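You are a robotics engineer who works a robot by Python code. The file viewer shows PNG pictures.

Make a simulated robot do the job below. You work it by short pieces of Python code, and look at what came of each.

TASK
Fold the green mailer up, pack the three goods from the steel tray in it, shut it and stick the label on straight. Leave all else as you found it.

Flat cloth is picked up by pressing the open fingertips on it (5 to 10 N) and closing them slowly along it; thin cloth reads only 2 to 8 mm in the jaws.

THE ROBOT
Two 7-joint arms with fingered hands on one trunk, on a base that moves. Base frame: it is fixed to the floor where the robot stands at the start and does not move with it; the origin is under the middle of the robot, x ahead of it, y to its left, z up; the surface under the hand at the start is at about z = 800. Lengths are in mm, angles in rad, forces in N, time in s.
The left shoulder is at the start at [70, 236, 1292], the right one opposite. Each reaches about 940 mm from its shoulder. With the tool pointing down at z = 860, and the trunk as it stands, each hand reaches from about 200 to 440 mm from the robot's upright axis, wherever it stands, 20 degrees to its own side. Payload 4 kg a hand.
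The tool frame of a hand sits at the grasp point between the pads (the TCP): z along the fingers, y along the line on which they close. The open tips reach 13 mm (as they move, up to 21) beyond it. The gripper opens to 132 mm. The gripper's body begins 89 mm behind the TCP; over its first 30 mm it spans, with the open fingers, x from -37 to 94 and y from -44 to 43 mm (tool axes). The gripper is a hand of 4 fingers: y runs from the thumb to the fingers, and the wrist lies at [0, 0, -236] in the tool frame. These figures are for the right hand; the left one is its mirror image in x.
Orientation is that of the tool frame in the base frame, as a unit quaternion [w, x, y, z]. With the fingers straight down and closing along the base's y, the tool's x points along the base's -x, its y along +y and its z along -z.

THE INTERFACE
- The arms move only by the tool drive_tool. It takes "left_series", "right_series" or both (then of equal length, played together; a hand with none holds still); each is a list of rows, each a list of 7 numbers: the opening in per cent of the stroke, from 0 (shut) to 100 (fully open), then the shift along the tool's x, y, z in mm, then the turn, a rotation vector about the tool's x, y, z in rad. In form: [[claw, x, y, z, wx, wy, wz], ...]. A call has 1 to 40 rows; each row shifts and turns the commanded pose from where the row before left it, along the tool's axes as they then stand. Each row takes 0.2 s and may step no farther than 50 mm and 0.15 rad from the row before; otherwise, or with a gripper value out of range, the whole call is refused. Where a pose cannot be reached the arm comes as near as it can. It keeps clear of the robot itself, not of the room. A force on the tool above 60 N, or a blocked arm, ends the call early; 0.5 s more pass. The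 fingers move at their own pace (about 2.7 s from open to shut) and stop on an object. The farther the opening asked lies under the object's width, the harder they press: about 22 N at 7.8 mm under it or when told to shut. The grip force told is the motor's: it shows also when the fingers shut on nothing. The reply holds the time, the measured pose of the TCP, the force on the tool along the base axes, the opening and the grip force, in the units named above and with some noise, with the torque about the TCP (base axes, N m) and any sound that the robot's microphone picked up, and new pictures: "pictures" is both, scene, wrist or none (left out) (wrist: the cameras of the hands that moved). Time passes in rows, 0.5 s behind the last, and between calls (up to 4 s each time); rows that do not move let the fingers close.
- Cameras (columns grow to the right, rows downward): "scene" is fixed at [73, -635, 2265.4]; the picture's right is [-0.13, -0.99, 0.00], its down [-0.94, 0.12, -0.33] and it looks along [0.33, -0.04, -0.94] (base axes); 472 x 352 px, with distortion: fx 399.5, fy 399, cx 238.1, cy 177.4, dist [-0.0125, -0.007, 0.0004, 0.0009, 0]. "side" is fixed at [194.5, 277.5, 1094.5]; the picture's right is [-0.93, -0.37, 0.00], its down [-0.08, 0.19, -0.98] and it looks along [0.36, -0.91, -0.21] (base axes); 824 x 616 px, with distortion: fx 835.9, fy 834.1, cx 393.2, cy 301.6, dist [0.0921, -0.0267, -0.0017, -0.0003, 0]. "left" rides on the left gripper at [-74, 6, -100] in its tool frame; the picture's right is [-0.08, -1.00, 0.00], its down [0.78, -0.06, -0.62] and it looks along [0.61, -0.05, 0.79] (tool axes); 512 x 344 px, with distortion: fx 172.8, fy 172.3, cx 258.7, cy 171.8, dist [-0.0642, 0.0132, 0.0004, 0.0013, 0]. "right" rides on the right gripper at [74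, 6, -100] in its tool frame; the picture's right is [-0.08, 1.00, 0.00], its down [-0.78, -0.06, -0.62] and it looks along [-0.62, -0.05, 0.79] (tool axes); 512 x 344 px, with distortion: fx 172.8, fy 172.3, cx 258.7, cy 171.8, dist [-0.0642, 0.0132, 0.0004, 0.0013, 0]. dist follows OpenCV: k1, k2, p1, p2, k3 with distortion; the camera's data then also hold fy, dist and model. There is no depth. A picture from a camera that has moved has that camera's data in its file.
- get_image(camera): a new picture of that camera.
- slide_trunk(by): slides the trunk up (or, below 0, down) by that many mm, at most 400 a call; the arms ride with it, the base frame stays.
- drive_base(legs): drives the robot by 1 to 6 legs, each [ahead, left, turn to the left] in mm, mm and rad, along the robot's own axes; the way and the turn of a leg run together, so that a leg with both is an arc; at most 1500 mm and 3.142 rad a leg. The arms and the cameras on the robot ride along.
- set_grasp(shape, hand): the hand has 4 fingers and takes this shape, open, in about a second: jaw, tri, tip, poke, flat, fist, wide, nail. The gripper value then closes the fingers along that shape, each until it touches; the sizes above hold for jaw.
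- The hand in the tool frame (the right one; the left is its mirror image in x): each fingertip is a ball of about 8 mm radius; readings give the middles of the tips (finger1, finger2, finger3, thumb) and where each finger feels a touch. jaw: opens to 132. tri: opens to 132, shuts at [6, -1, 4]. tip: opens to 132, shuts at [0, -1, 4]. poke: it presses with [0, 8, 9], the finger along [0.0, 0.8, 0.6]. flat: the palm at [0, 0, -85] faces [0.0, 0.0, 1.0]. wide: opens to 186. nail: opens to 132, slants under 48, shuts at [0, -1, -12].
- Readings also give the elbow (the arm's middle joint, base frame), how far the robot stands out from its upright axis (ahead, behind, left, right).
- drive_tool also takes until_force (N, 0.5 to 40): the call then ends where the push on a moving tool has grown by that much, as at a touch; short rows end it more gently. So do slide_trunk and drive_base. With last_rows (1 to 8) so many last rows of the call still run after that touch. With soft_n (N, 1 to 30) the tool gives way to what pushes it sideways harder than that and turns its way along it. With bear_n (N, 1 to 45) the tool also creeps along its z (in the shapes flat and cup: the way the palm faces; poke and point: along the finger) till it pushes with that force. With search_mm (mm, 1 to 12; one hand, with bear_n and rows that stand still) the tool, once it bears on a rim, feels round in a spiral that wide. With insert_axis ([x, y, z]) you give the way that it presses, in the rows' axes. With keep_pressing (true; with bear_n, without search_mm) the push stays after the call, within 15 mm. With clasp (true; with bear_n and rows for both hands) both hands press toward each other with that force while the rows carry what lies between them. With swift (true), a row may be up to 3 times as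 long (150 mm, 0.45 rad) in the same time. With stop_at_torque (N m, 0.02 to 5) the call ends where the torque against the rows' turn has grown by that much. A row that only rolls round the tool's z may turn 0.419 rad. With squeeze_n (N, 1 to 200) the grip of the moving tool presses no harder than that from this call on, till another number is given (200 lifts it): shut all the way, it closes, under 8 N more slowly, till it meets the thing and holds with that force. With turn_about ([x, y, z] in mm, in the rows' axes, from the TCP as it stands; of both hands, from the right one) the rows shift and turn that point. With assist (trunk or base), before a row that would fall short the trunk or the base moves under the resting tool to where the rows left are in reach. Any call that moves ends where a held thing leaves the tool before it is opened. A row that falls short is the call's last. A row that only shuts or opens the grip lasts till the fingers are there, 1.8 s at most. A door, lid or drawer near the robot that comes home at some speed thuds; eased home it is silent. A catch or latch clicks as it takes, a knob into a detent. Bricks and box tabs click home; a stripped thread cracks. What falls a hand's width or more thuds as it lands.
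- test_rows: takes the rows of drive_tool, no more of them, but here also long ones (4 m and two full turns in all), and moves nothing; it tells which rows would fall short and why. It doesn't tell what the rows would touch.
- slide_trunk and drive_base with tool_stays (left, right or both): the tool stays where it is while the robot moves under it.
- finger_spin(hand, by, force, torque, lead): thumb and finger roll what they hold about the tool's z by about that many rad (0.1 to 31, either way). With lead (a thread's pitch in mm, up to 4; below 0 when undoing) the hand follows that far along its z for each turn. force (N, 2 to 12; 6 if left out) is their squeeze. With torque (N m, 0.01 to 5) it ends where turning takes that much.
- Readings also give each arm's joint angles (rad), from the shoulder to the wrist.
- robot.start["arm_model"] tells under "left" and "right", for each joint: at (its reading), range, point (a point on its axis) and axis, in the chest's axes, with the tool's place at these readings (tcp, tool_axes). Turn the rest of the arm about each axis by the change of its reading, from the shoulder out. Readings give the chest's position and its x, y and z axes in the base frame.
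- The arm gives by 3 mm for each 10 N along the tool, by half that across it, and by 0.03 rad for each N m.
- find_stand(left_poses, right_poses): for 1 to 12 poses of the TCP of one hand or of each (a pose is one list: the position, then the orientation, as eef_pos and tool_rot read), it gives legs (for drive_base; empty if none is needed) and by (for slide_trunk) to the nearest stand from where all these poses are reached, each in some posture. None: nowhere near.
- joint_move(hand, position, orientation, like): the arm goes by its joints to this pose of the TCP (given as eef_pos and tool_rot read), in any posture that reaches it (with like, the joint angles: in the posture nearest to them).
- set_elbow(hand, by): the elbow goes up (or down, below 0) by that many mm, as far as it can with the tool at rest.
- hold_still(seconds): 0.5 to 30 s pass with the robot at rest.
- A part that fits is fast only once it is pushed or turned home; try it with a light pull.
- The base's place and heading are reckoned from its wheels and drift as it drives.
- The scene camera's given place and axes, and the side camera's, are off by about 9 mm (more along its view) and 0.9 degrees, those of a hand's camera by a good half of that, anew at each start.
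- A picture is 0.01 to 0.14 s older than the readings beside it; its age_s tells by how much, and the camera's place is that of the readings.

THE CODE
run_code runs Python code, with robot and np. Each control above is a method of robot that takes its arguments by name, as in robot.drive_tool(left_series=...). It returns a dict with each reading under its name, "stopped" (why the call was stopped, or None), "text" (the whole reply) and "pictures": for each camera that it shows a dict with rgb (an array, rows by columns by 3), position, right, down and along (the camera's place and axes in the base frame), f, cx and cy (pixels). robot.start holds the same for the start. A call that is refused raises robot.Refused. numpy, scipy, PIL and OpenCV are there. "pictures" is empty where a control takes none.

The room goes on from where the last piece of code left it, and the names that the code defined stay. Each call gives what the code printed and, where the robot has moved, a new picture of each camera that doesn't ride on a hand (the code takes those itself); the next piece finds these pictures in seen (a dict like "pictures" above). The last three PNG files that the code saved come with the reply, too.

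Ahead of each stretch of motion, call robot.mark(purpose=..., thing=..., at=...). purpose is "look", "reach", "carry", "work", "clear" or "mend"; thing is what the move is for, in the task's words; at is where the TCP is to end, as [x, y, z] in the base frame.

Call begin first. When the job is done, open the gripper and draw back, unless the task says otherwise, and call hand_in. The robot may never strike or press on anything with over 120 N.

Request:
begin()

```text
The code runs in /workdir/runs/start0.
time_s: 0.0
left_eef_pos: [476.4, -89.9, 1000.5]
left_tool_rot: [-0.001, 0.0, 1.0, 0.0]
left_wrist_force: [1.4, -1.2, -0.8]
left_ft_torque: [0.0, 0.01, 0.01]
left_opening: 131.6
left_grip_force: 0.1
left_shape: jaw
left_fingertips: [[-23.7, 73.6, 5.2], [-0.1, 74.2, 5.0], [22.9, 74.3, 4.7], [0.2, -76.0, 4.2]]
left_joint angles: [1.85, -0.061, -1.847, 1.527, -1.288, 0.29, -1.552]
left_elbow: [404.4, 185.0, 1378.4]
right_eef_pos: [371.8, -541.0, 920.0]
right_tool_rot: [-0.002, 0.0, 1.0, 0.0]
right_wrist_force: [0.0, 0.9, 0.1]
right_ft_torque: [0.02, 0.02, 0.03]
right_opening: 131.9
right_grip_force: 0.2
right_shape: jaw
right_fingertips: [[23.2, 74.2, 4.7], [-0.3, 73.6, 4.9], [-22.4, 74.5, 5.4], [0.0, -75.3, 4.5]]
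right_joint angles: [-0.37, 1.506, 0.253, 1.833, -1.47, -0.093, 0.237]
right_elbow: [90.2, -582.1, 1267.4]
trunk travel left (down, up): [-771.0, 169.0]
robot x, y, heading: [2.2, -0.6, 0.003]
stands out: [577.0, 288.0, 293.0, 650.0]
chest position: [3.4, -1.3, 1290.5]
chest axes: [[1.0, 0.0, -0.003], [0.0, 1.0, 0.0024], [0.003, -0.0024, 1.0]]
at 0 s; pictures: scene, side
```

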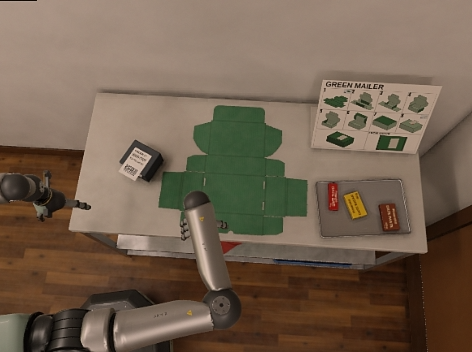

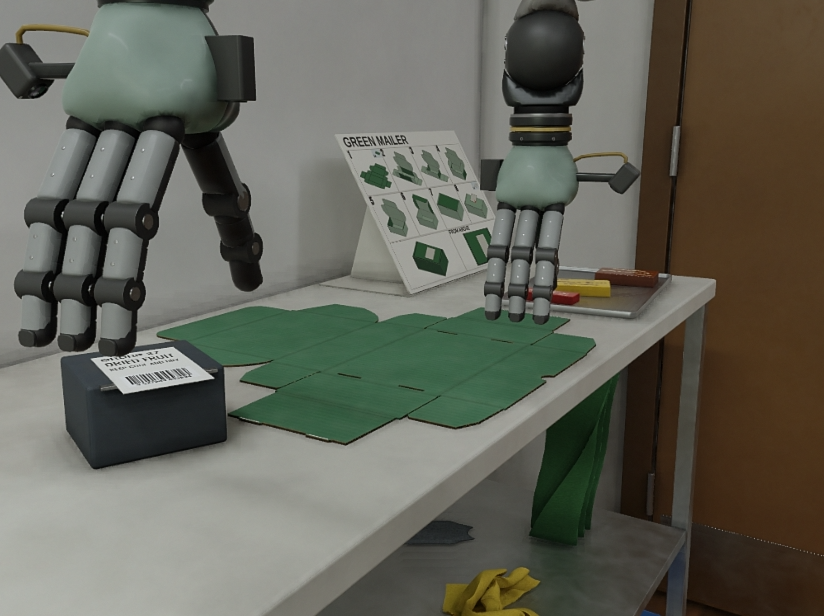

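```python
from PIL import Image
import cv2, json
print(robot.start.keys())
for k,v in robot.start.items():
    if k not in('pictures','text'): print(k, v if k!='arm_model' else json.dumps(v,default=str)[:3000])
def save(img,name,box=None,s=1):
    im=Image.fromarray(np.asarray(img).astype(np.uint8))
    if box: im=im.crop(box)
    if s!=1: im=im.resize((int(im.width*s),int(im.height*s)),Image.BICUBIC)
    im.save(name)
P=robot.start['pictures']
print({k:{a:b for a,b in v.items() if a!='rgb'} for k,v in P.items()})
save(P['scene']['rgb'],'a.png',(70,60,450,270),4)
save(P['scene']['rgb'],'b.png',(300,70,450,170),9)
save(P['side']['rgb'],'c.png',(320,115,520,305),6)
```

```text
dict_keys(['stopped', 'text', 'time_s', 'left_eef_pos', 'left_tool_rot', 'left_wrist_force', 'left_ft_torque', 'left_opening', 'left_grip_force', 'left_shape', 'left_fingertips', 'left_joint angles', 'left_elbow', 'right_eef_pos', 'right_tool_rot', 'right_wrist_force', 'right_ft_torque', 'right_opening', 'right_grip_force', 'right_shape', 'right_fingertips', 'right_joint angles', 'right_elbow', 'trunk travel left (down, up)', 'robot x, y, heading', 'stands out', 'chest position', 'chest axes', 'pictures', 'arm_model'])
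stopped None
time_s 0.0
left_eef_pos [476.4, -89.9, 1000.5]
left_tool_rot [-0.001, 0.0, 1.0, 0.0]
left_wrist_force [1.4, -1.2, -0.8]
left_ft_torque [0.0, 0.01, 0.01]
left_opening 131.6
left_grip_force 0.1
left_shape jaw
left_fingertips [[-23.7, 73.6, 5.2], [-0.1, 74.2, 5.0], [22.9, 74.3, 4.7], [0.2, -76.0, 4.2]]
left_joint angles [1.85, -0.061, -1.847, 1.527, -1.288, 0.29, -1.552]
left_elbow [404.4, 185.0, 1378.4]
right_eef_pos [371.8, -541.0, 920.0]
right_tool_rot [-0.002, 0.0, 1.0, 0.0]
right_wrist_force [0.0, 0.9, 0.1]
right_ft_torque [0.02, 0.02, 0.03]
right_opening 131.9
right_grip_force 0.2
right_shape jaw
right_fingertips [[23.2, 74.2, 4.7], [-0.3, 73.6, 4.9], [-22.4, 74.5, 5.4], [0.0, -75.3, 4.5]]
right_joint angles [-0.37, 1.506, 0.253, 1.833, -1.47, -0.093, 0.237]
right_elbow [90.2, -582.1, 1267.4]
trunk travel left (down, up) [-771.0, 169.0]
robot x, y, heading [2.2, -0.6, 0.003]
stands out [577.0, 288.0, 293.0, 650.0]
chest position [3.4, -1.3, 1290.5]
chest axes [[1.0, 0.0, -0.003], [0.0, 1.0, 0.0024], [0.003, -0.0024, 1.0]]
arm_model {"left": {"at": [1.85005, -0.06039, -1.84656, 1.52681, -1.2884, 0.28972, -1.55125], "range": [[-1.15192, 2.96706], [-0.40143, 2.56563], [-2.56563, 2.56563], [0.03491, 2.51327], [-1.46608, 1.46608], [-2.00713, 2.00713], [-3.00197, 3.00197]], "point": [[66.2, 165.4, 0.1], [66.2, 238.6, -0.1], [166.1, 232.4, 28.9], [399.8, 187.7, 87.9], [447.2, -82.6, 23.3], [470.0, -83.3, -51.8], [470.2, -83.5, -106.8]], "axis": [[0.0, -1.0, 0.0024], [-0.2784, 0.0023, 0.9604], [-0.9587, 0.0597, -0.2781], [0.2837, 0.2696, -0.9202], [-0.9569, 0.0175, -0.2899], [0.0194, 0.9998, -0.0039], [-0.0043, 0.004, 1.0]], "slides": [false, false, false, false, false, false, false], "tcp": [471.0, -84.2, -288.2], "tool_axes": [[-1.0, -0.0001, -0.0043], [-0.0001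, 1.0, -0.004], [0.0043, -0.004, -1.0]]}, "right": {"at": [-0.37053, 1.50535, 0.25255, 1.83242, -1.47027, -0.0918, 0.23684], "range": [[-1.15192, 2.96706], [-0.40143, 2.56563], [-2.56563, 2.56563], [0.03491, 2.51327], [-1.46608, 1.46608], [-2.00713, 2.00713], [-3.00197, 3.00197]], "point": [[66.2, -159.1, 0.9], [66.2, -232.4, 1.0], [63.7, -336.4, -5.1], [89.2, -579.6, -22.9], [367.0, -542.2, -52.6], [365.7, -535.5, -130.8], [366.0, -535.7, -185.8]], "axis": [[0.0, -1.0, 0.0024], [-0.9332, 0.0009, 0.3593], [-0.0235, -0.998, -0.0586], [0.114, -0.0609, 0.9916], [0.2341, -0.9684, -0.0864], [0.9721, 0.2347, 0.0038], [0.0049, -0.0042, -1.0]], "slides": [false, false, false, false, false, false, false], "tcp": [366.9, -536.5, -367.1], "tool_axes": [[-1.0, 0.0, -0.0049], [0.0, 1.0, -0.0042], [0.0049, -0.0042, -1.0]]}}
{'scene': {'position': array([  73. , -635. , 2265.4]), 'right': array([-0.1273, -0.9919,  0.    ]), 'down': array([-0.9355,  0.12  , -0.3324]), 'along': array([ 0.3297, -0.0423, -0.9432]), 'f': 399.5, 'cx': 238.1, 'cy': 177.4, 'fy': 399.0, 'dist': array([-0.0125, -0.007 ,  0.0004,  0.0009,  0.    ]), 'model': 'radial', 'age_s': 0.108}, 'right': {'position': array([ 299.4, -536.4, 1018.9]), 'right': array([7.70e-02, 9.97e-01, 3.00e-04]), 'down': array([ 0.7858, -0.0609,  0.6155]), 'along': array([ 0.6137, -0.0471, -0.7881]), 'f': 172.8, 'cx': 258.7, 'cy': 171.8, 'fy': 172.3, 'dist': array([-0.0642,  0.0132,  0.0004,  0.0013,  0.    ]), 'model': 'radial', 'age_s': 0.122}, 'left': {'position': array([ 551.4,  -84. , 1100. ]), 'right': array([ 0.0784, -0.9969, -0.0024]), 'down': array([-0.7841, -0.0631,  0.6175]), 'along': array([-0.6158, -0.0466, -0.7866]), 'f': 172.8, 'cx': 258.7, 'cy': 171.8, 'fy': 172.3, 'dist': array([-0.0642,  0.0132,  0.0004,  0.0013,  0.    ]),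 'model': 'radial', 'age_s': 0.122}, 'side': {'position': array([ 194.5,  277.5, 1094.5]), 'right': array([-0.9282, -0.372 ,  0.    ]), 'down': array([-0.0771,  0.1923, -0.9783]), 'along': array([ 0.364 , -0.9081, -0.2072]), 'f': 835.9, 'cx': 393.2, 'cy': 301.6, 'fy': 834.1, 'dist': array([ 0.0921, -0.0267, -0.0017, -0.0003,  0.    ]), 'model': 'radial', 'age_s': 0.11}}
at 0 s; pictures: a.png, b.png, c.png
```

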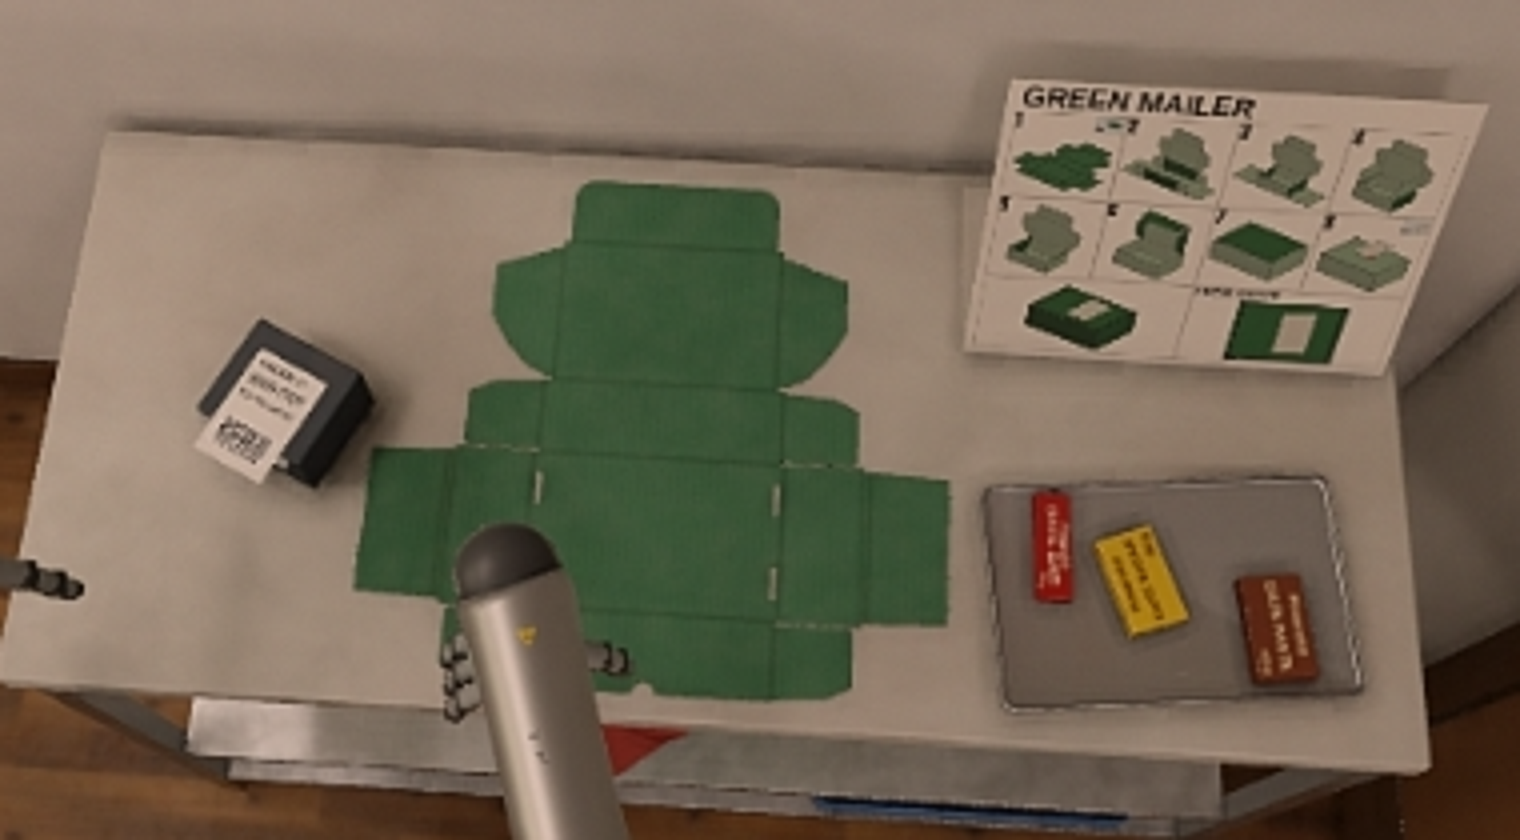

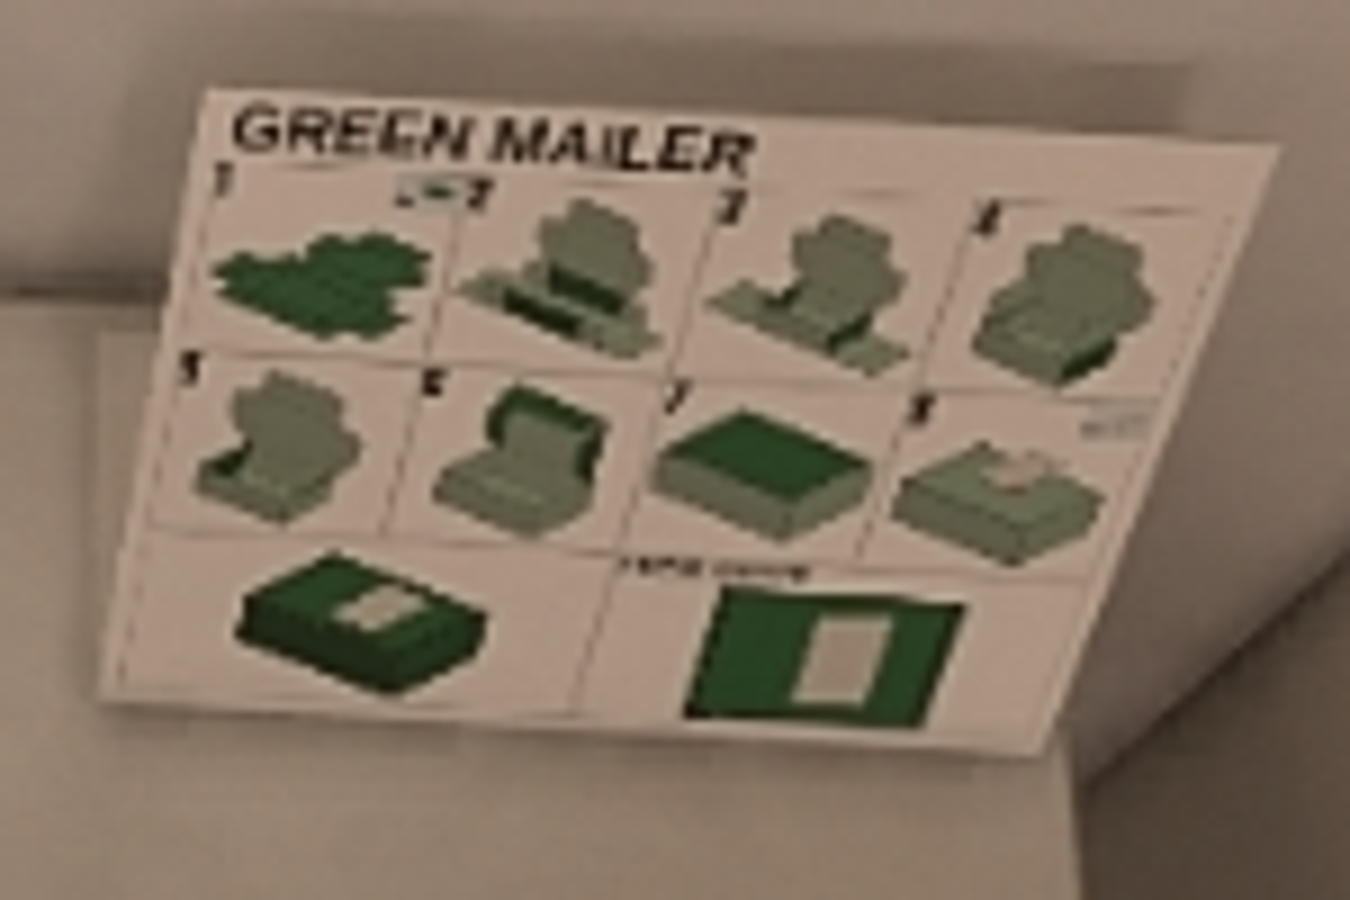

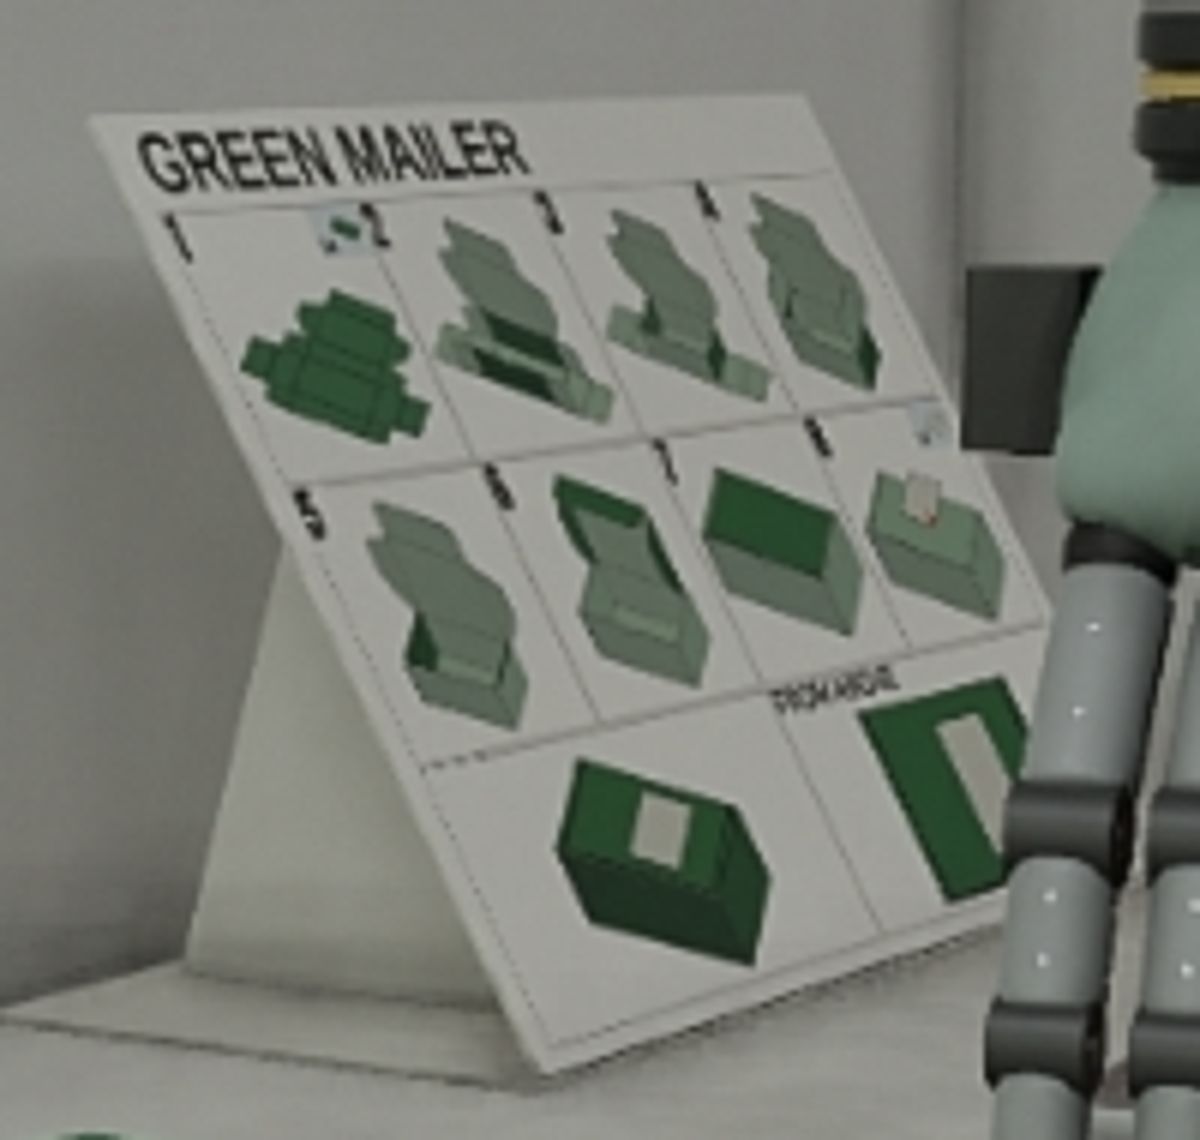

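```python
save(P['right']['rgb'],'a.png',None,3)
save(P['left']['rgb'],'b.png',None,3)
save(P['side']['rgb'],'c.png',(40,250,720,480),2.4)
```

```text
at 0 s; pictures: a.png, b.png, c.png
```

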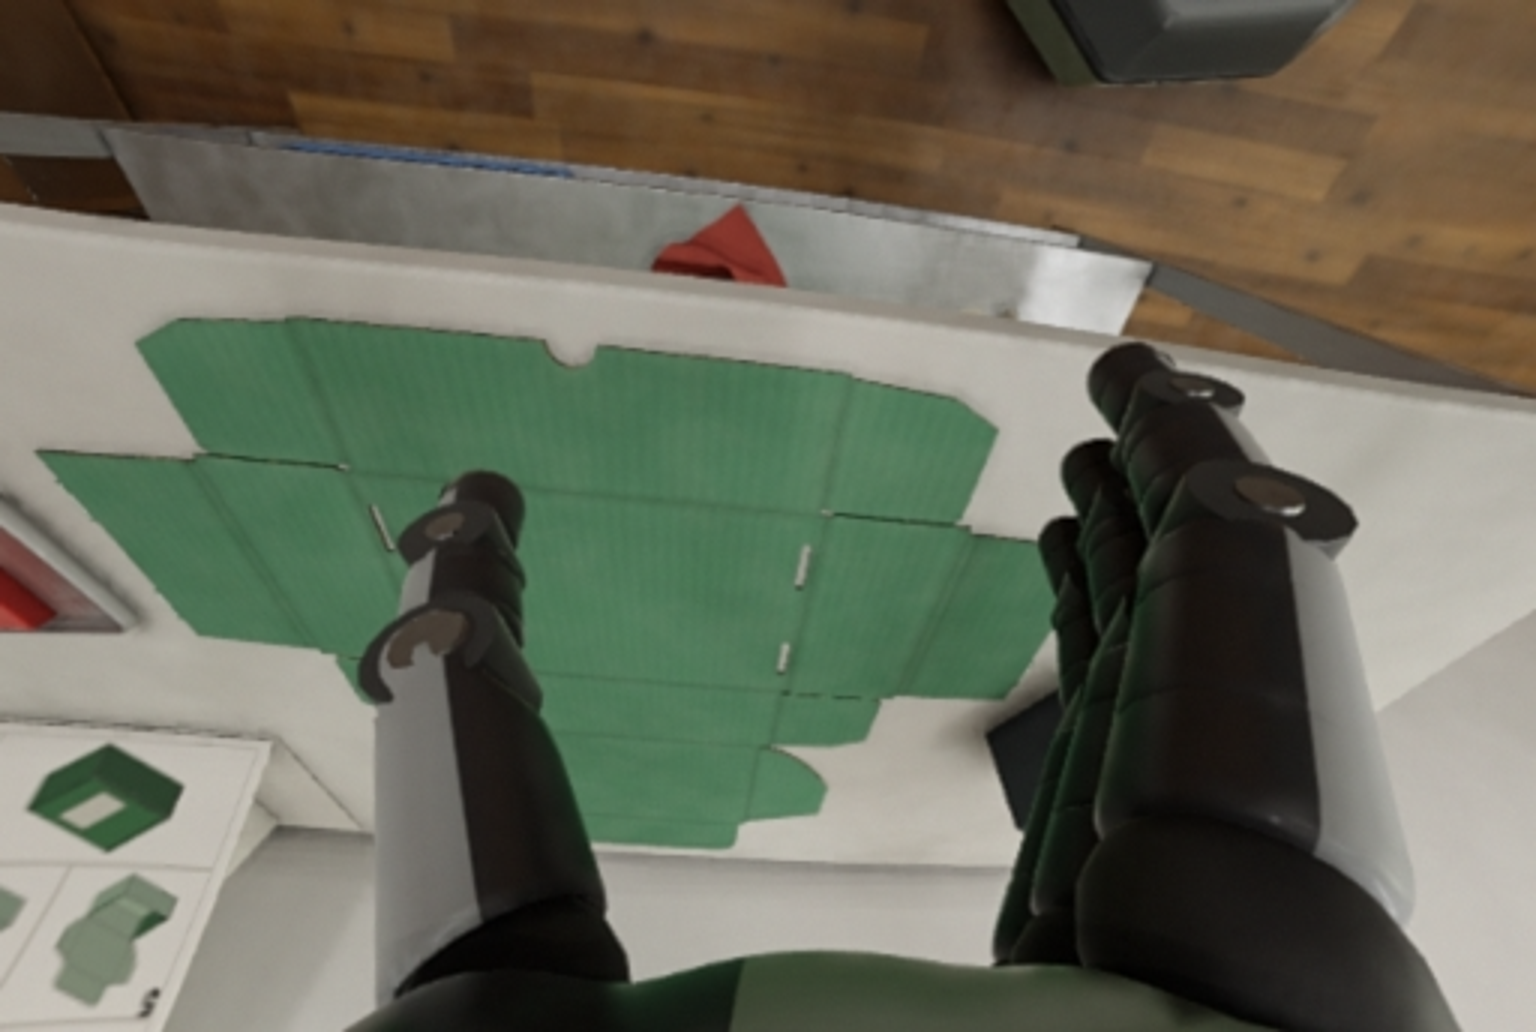

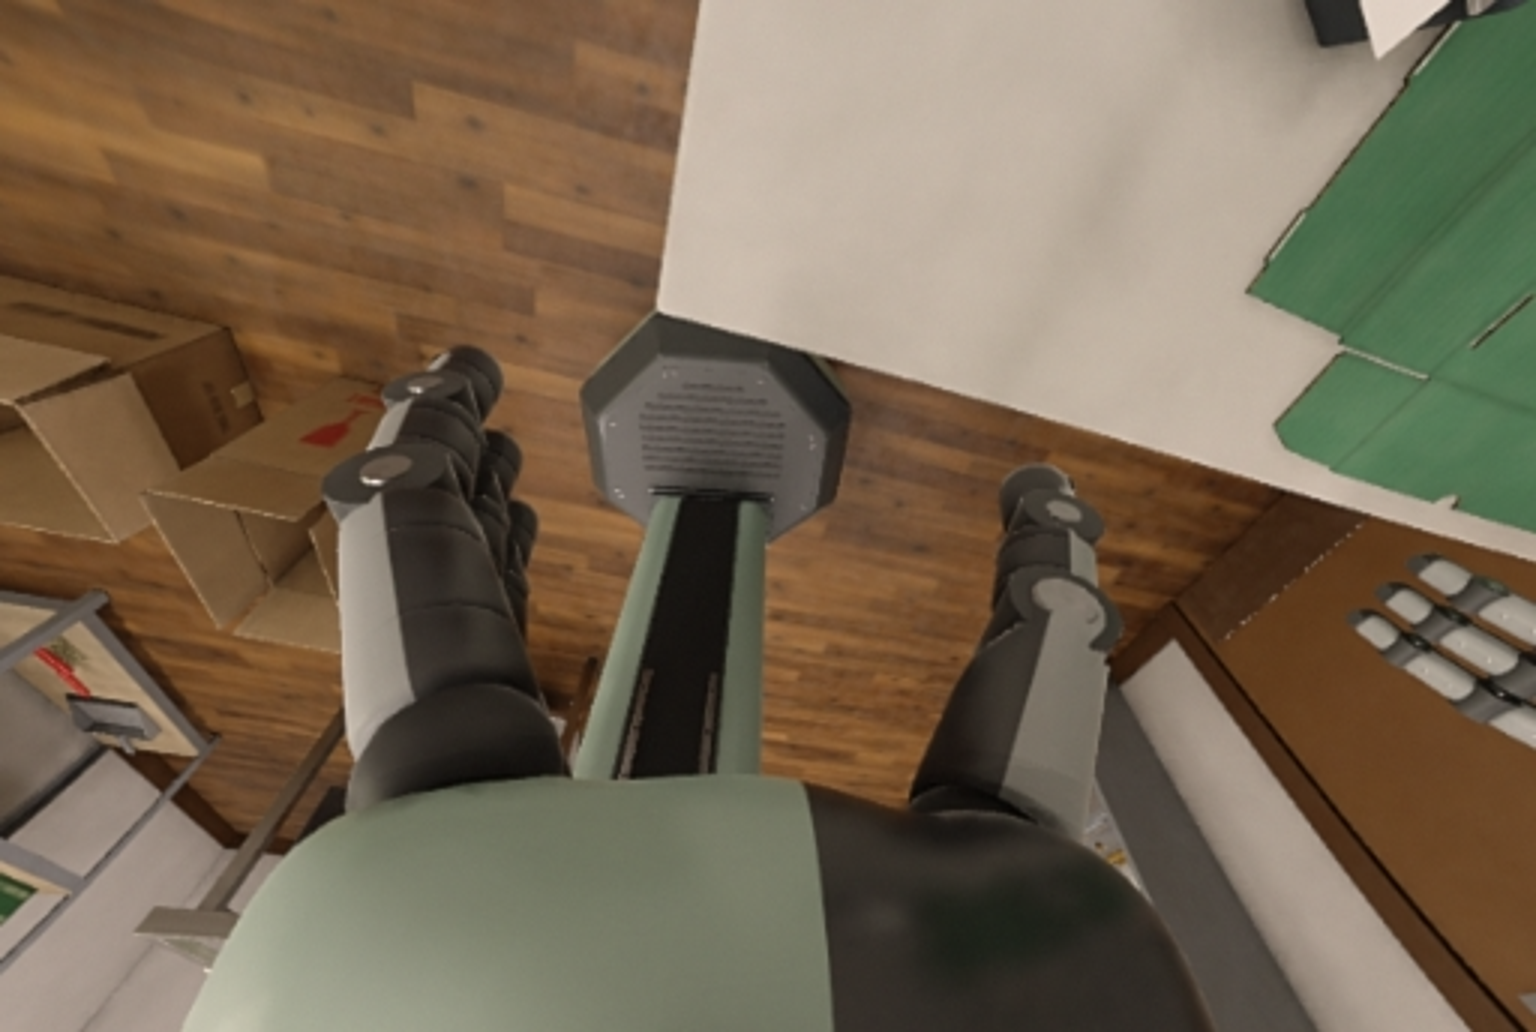

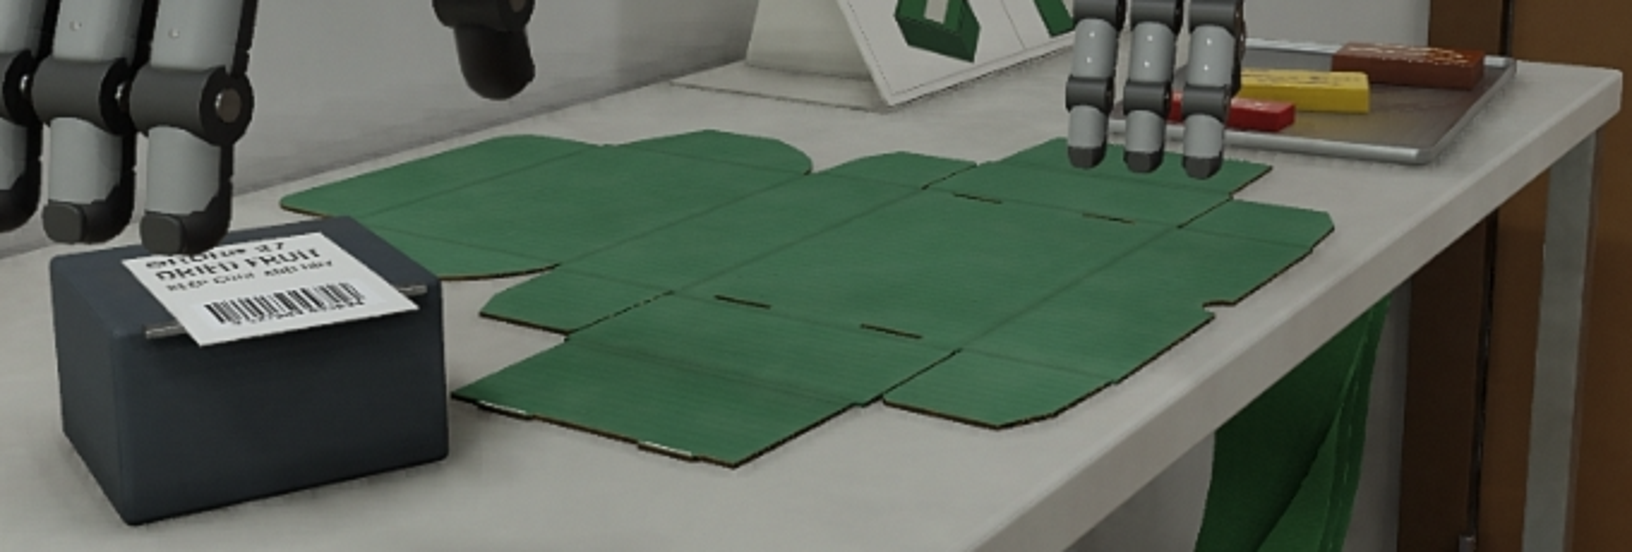

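```python
from scipy.spatial.transform import Rotation as Rot
def camR(c): return np.array([c['right'],c['down'],c['along']],float)
def camK(c): return np.array([[c['f'],0,c['cx']],[0,c.get('fy',c['f']),c['cy']],[0,0,1]],float)
def proj(c,X):
    X=np.atleast_2d(np.asarray(X,float)); q=(X-np.asarray(c['position']))@camR(c).T
    x=q[:,0]/q[:,2]; y=q[:,1]/q[:,2]; k1,k2,p1,p2,k3=c['dist']
    r2=x*x+y*y; rad=1+k1*r2+k2*r2*r2+k3*r2**3
    xd=x*rad+2*p1*x*y+p2*(r2+2*x*x); yd=y*rad+p1*(r2+2*y*y)+2*p2*x*y
    uv=np.c_[c['f']*xd+c['cx'],c['fy']*yd+c['cy']]
    uv[(q[:,2]<=1)|(r2>4.5)]=-1e4
    return uv
def ray(c,uv):
    uv=np.atleast_2d(np.asarray(uv,float))
    n=cv2.undistortPointsIter(uv.reshape(-1,1,2),camK(c),np.asarray(c['dist'],float),None,None,(3,100,1e-9)).reshape(-1,2)
    d=np.c_[n,np.ones(len(n))]@camR(c); return d/np.linalg.norm(d,axis=1)[:,None]
def hit(c,uv,z=800):
    d=ray(c,uv); p=np.asarray(c['position'],float); t=(z-p[2])/d[:,2]; return p+d*t[:,None]
def rect(c,x0,x1,y0,y1,z=800,s=1.5,grid=50,name=None):
    # image up = +x, image right = -y
    H=int((x1-x0)*s); W=int((y1-y0)*s)
    xs=x1-(np.arange(H)+.5)/s; ys=y1-(np.arange(W)+.5)/s
    X,Y=np.meshgrid(xs,ys,indexing='ij')
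    uv=proj(c,np.c_[X.ravel(),Y.ravel(),np.full(X.size,z)]).reshape(H,W,2).astype(np.float32)
    im=cv2.remap(np.asarray(c['rgb']).astype(np.uint8),uv[...,0],uv[...,1],cv2.INTER_CUBIC)
    if grid:
        for x in np.arange(np.ceil(x0/grid)*grid,x1,grid):
            r=int((x1-x)*s); cv2.line(im,(0,r),(12,r),(255,0,0),1); cv2.putText(im,str(int(x)),(14,r+4),0,0.4,(255,0,0),1)
            for y in np.arange(np.ceil(y0/grid)*grid,y1,grid):
                cc=int((y1-y)*s); cv2.drawMarker(im,(cc,r),(255,0,0),cv2.MARKER_CROSS,5,1)
        for y in np.arange(np.ceil(y0/grid)*grid,y1,grid):
            cc=int((y1-y)*s); cv2.putText(im,str(int(y)),(cc-15,12),0,0.4,(255,0,0),1)
    if name: Image.fromarray(im).save(name)
    return im
for k,n in (('scene','a'),('side','b'),('right','c')):
    rect(P[k],250,950,-1000,-150,z=801,s=1.6,name=n+'.png')
```

```text
at 0 s; pictures: a.png, b.png, c.png
```

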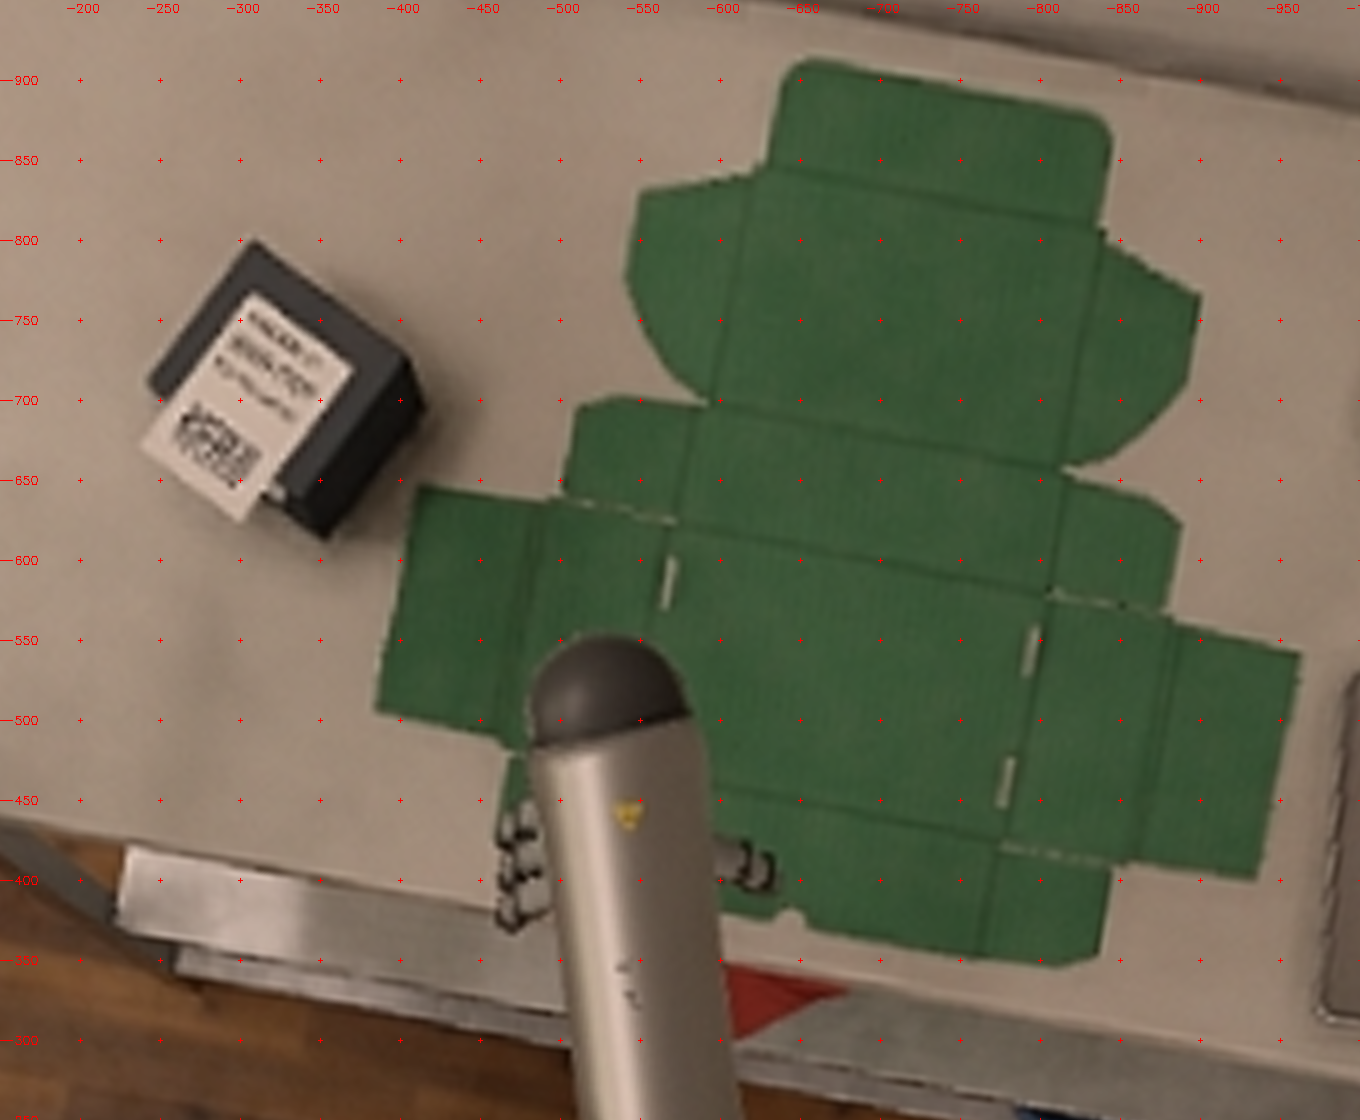

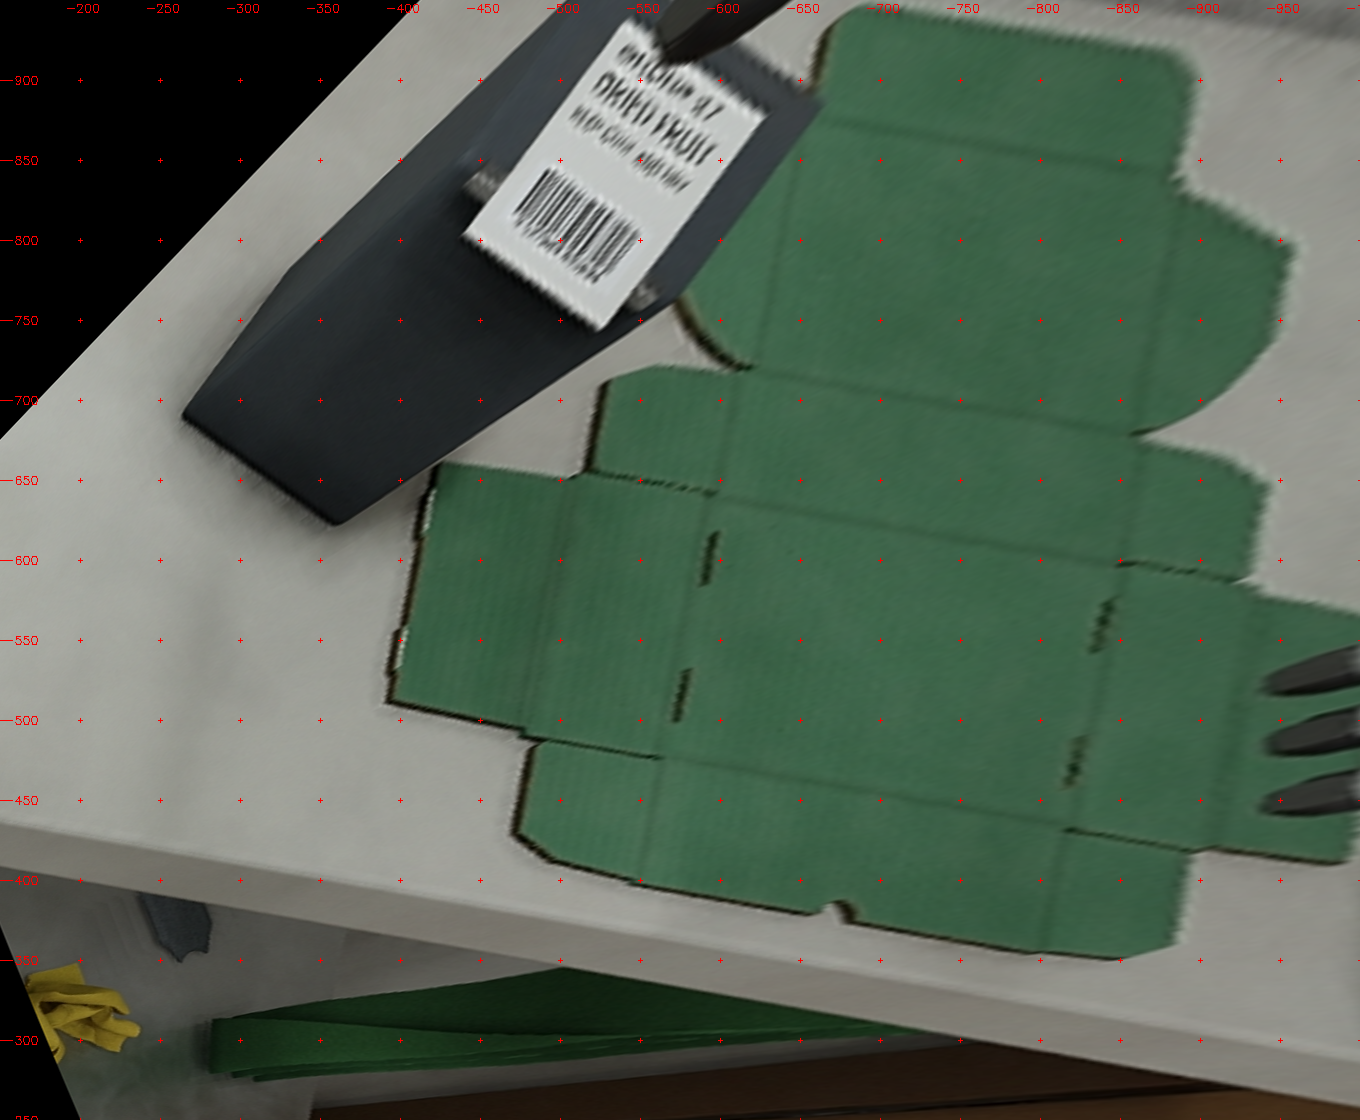

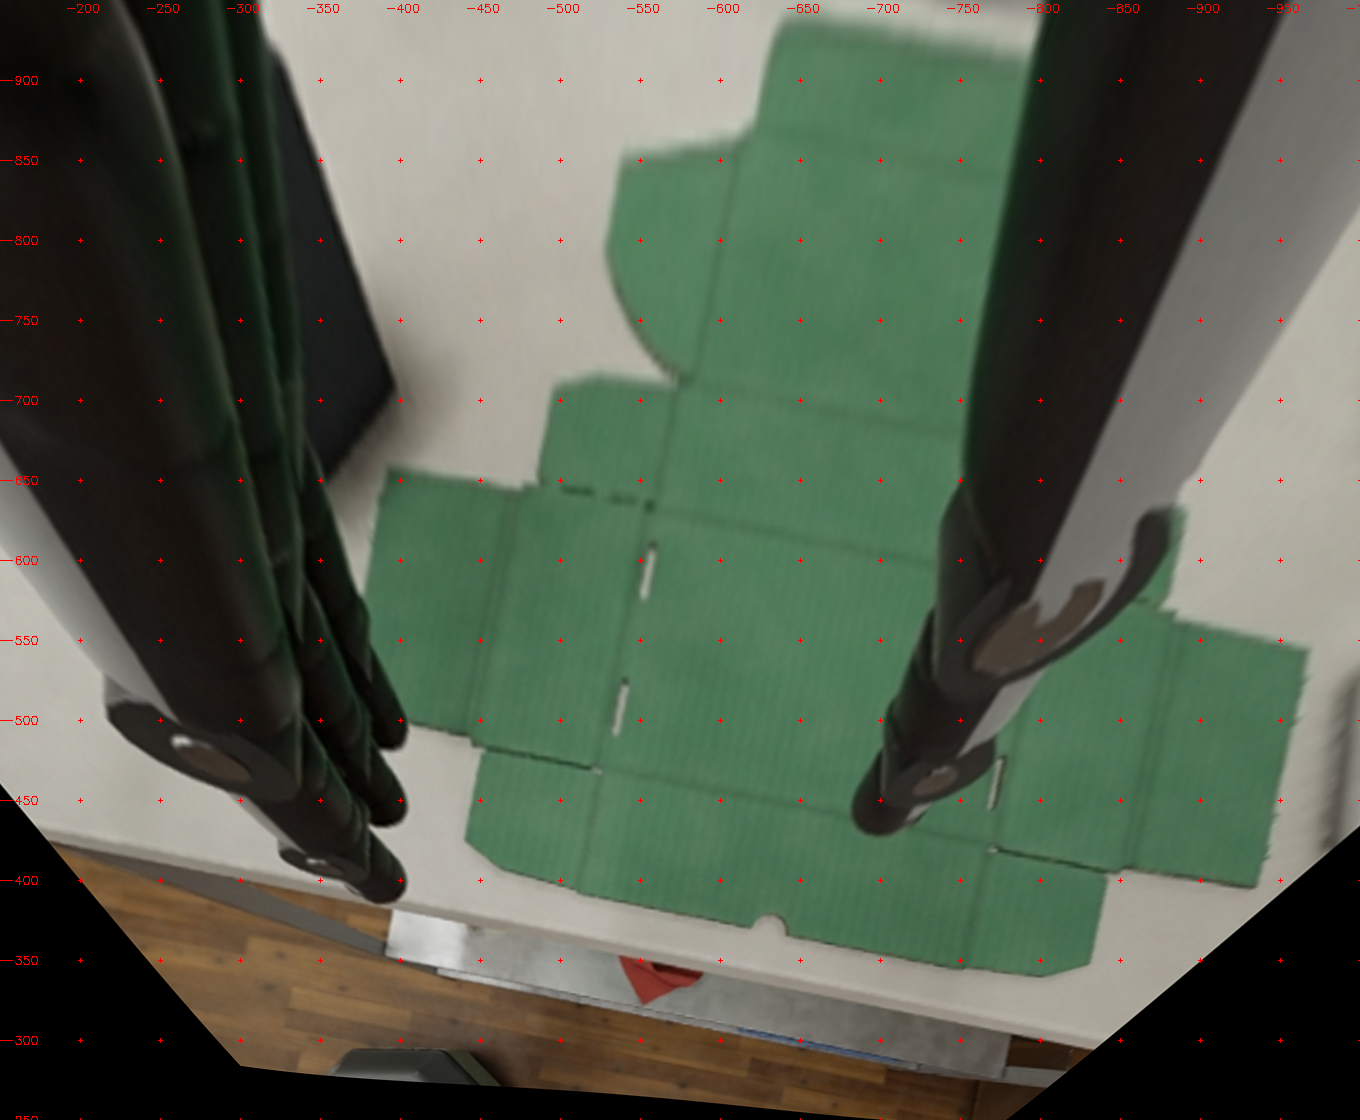

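```python
import datetime
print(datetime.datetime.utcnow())
def avg(cam,n=6):
    ims=[]
    for i in range(n):
        r=robot.get_image(camera=cam); c=r['pictures'][cam]; ims.append(c['rgb'].astype(float))
    c=dict(c); c['rgb']=np.mean(ims,0).round().astype(np.uint8); return c
r=robot.get_image(camera='side'); print(r['text'][:800]); print(r.keys())
A0={k:avg(k,6) for k in('scene','side','left','right')}
def crop(c,box,s,name,pts=None,step=None,gain=1.0):
    im=np.clip(np.asarray(c['rgb']).astype(float)*gain,0,255).astype(np.uint8); x0,y0,x1,y1=box
    M=np.array([[s,0,-x0*s],[0,s,-y0*s]],float)
    o=cv2.warpAffine(im,M,(int((x1-x0)*s),int((y1-y0)*s)),flags=cv2.INTER_CUBIC)
    step=step or (10 if s>=5 else 20 if s>=2.5 else 50)
    for x in range(int(np.ceil(x0/step)*step),x1,step):
        cv2.line(o,(int((x-x0)*s),0),(int((x-x0)*s),6),(255,0,0),1); cv2.putText(o,str(x),(int((x-x0)*s)-12,17),0,0.36,(255,0,0),1)
    for y in range(int(np.ceil(y0/step)*step),y1,step):
        cv2.line(o,(0,int((y-y0)*s)),(6,int((y-y0)*s)),(255,0,0),1); cv2.putText(o,str(y),(8,int((y-y0)*s)+4),0,0.36,(255,0,0),1)
    if pts is not None:
        for p in np.atleast_2d(pts):
            if abs(p[0])<5000: cv2.drawMarker(o,(int(round((p[0]-x0)*s)),int(round((p[1]-y0)*s))),(255,0,255),cv2.MARKER_CROSS,7,1)
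    if name: Image.fromarray(o).save(name)
    return o
crop(A0['scene'],(150,95,320,245),8,'a.png',gain=1.4)
crop(A0['side'],(210,360,480,460),6,'b.png',gain=1.6)
crop(A0['right'],(0,90,370,290),4.2,'c.png')
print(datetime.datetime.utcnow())
```

```text
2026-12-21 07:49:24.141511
taken
dict_keys(['stopped', 'text', 'taken', 'pictures'])
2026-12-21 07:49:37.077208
at 0 s; pictures: a.png, b.png, c.png
```

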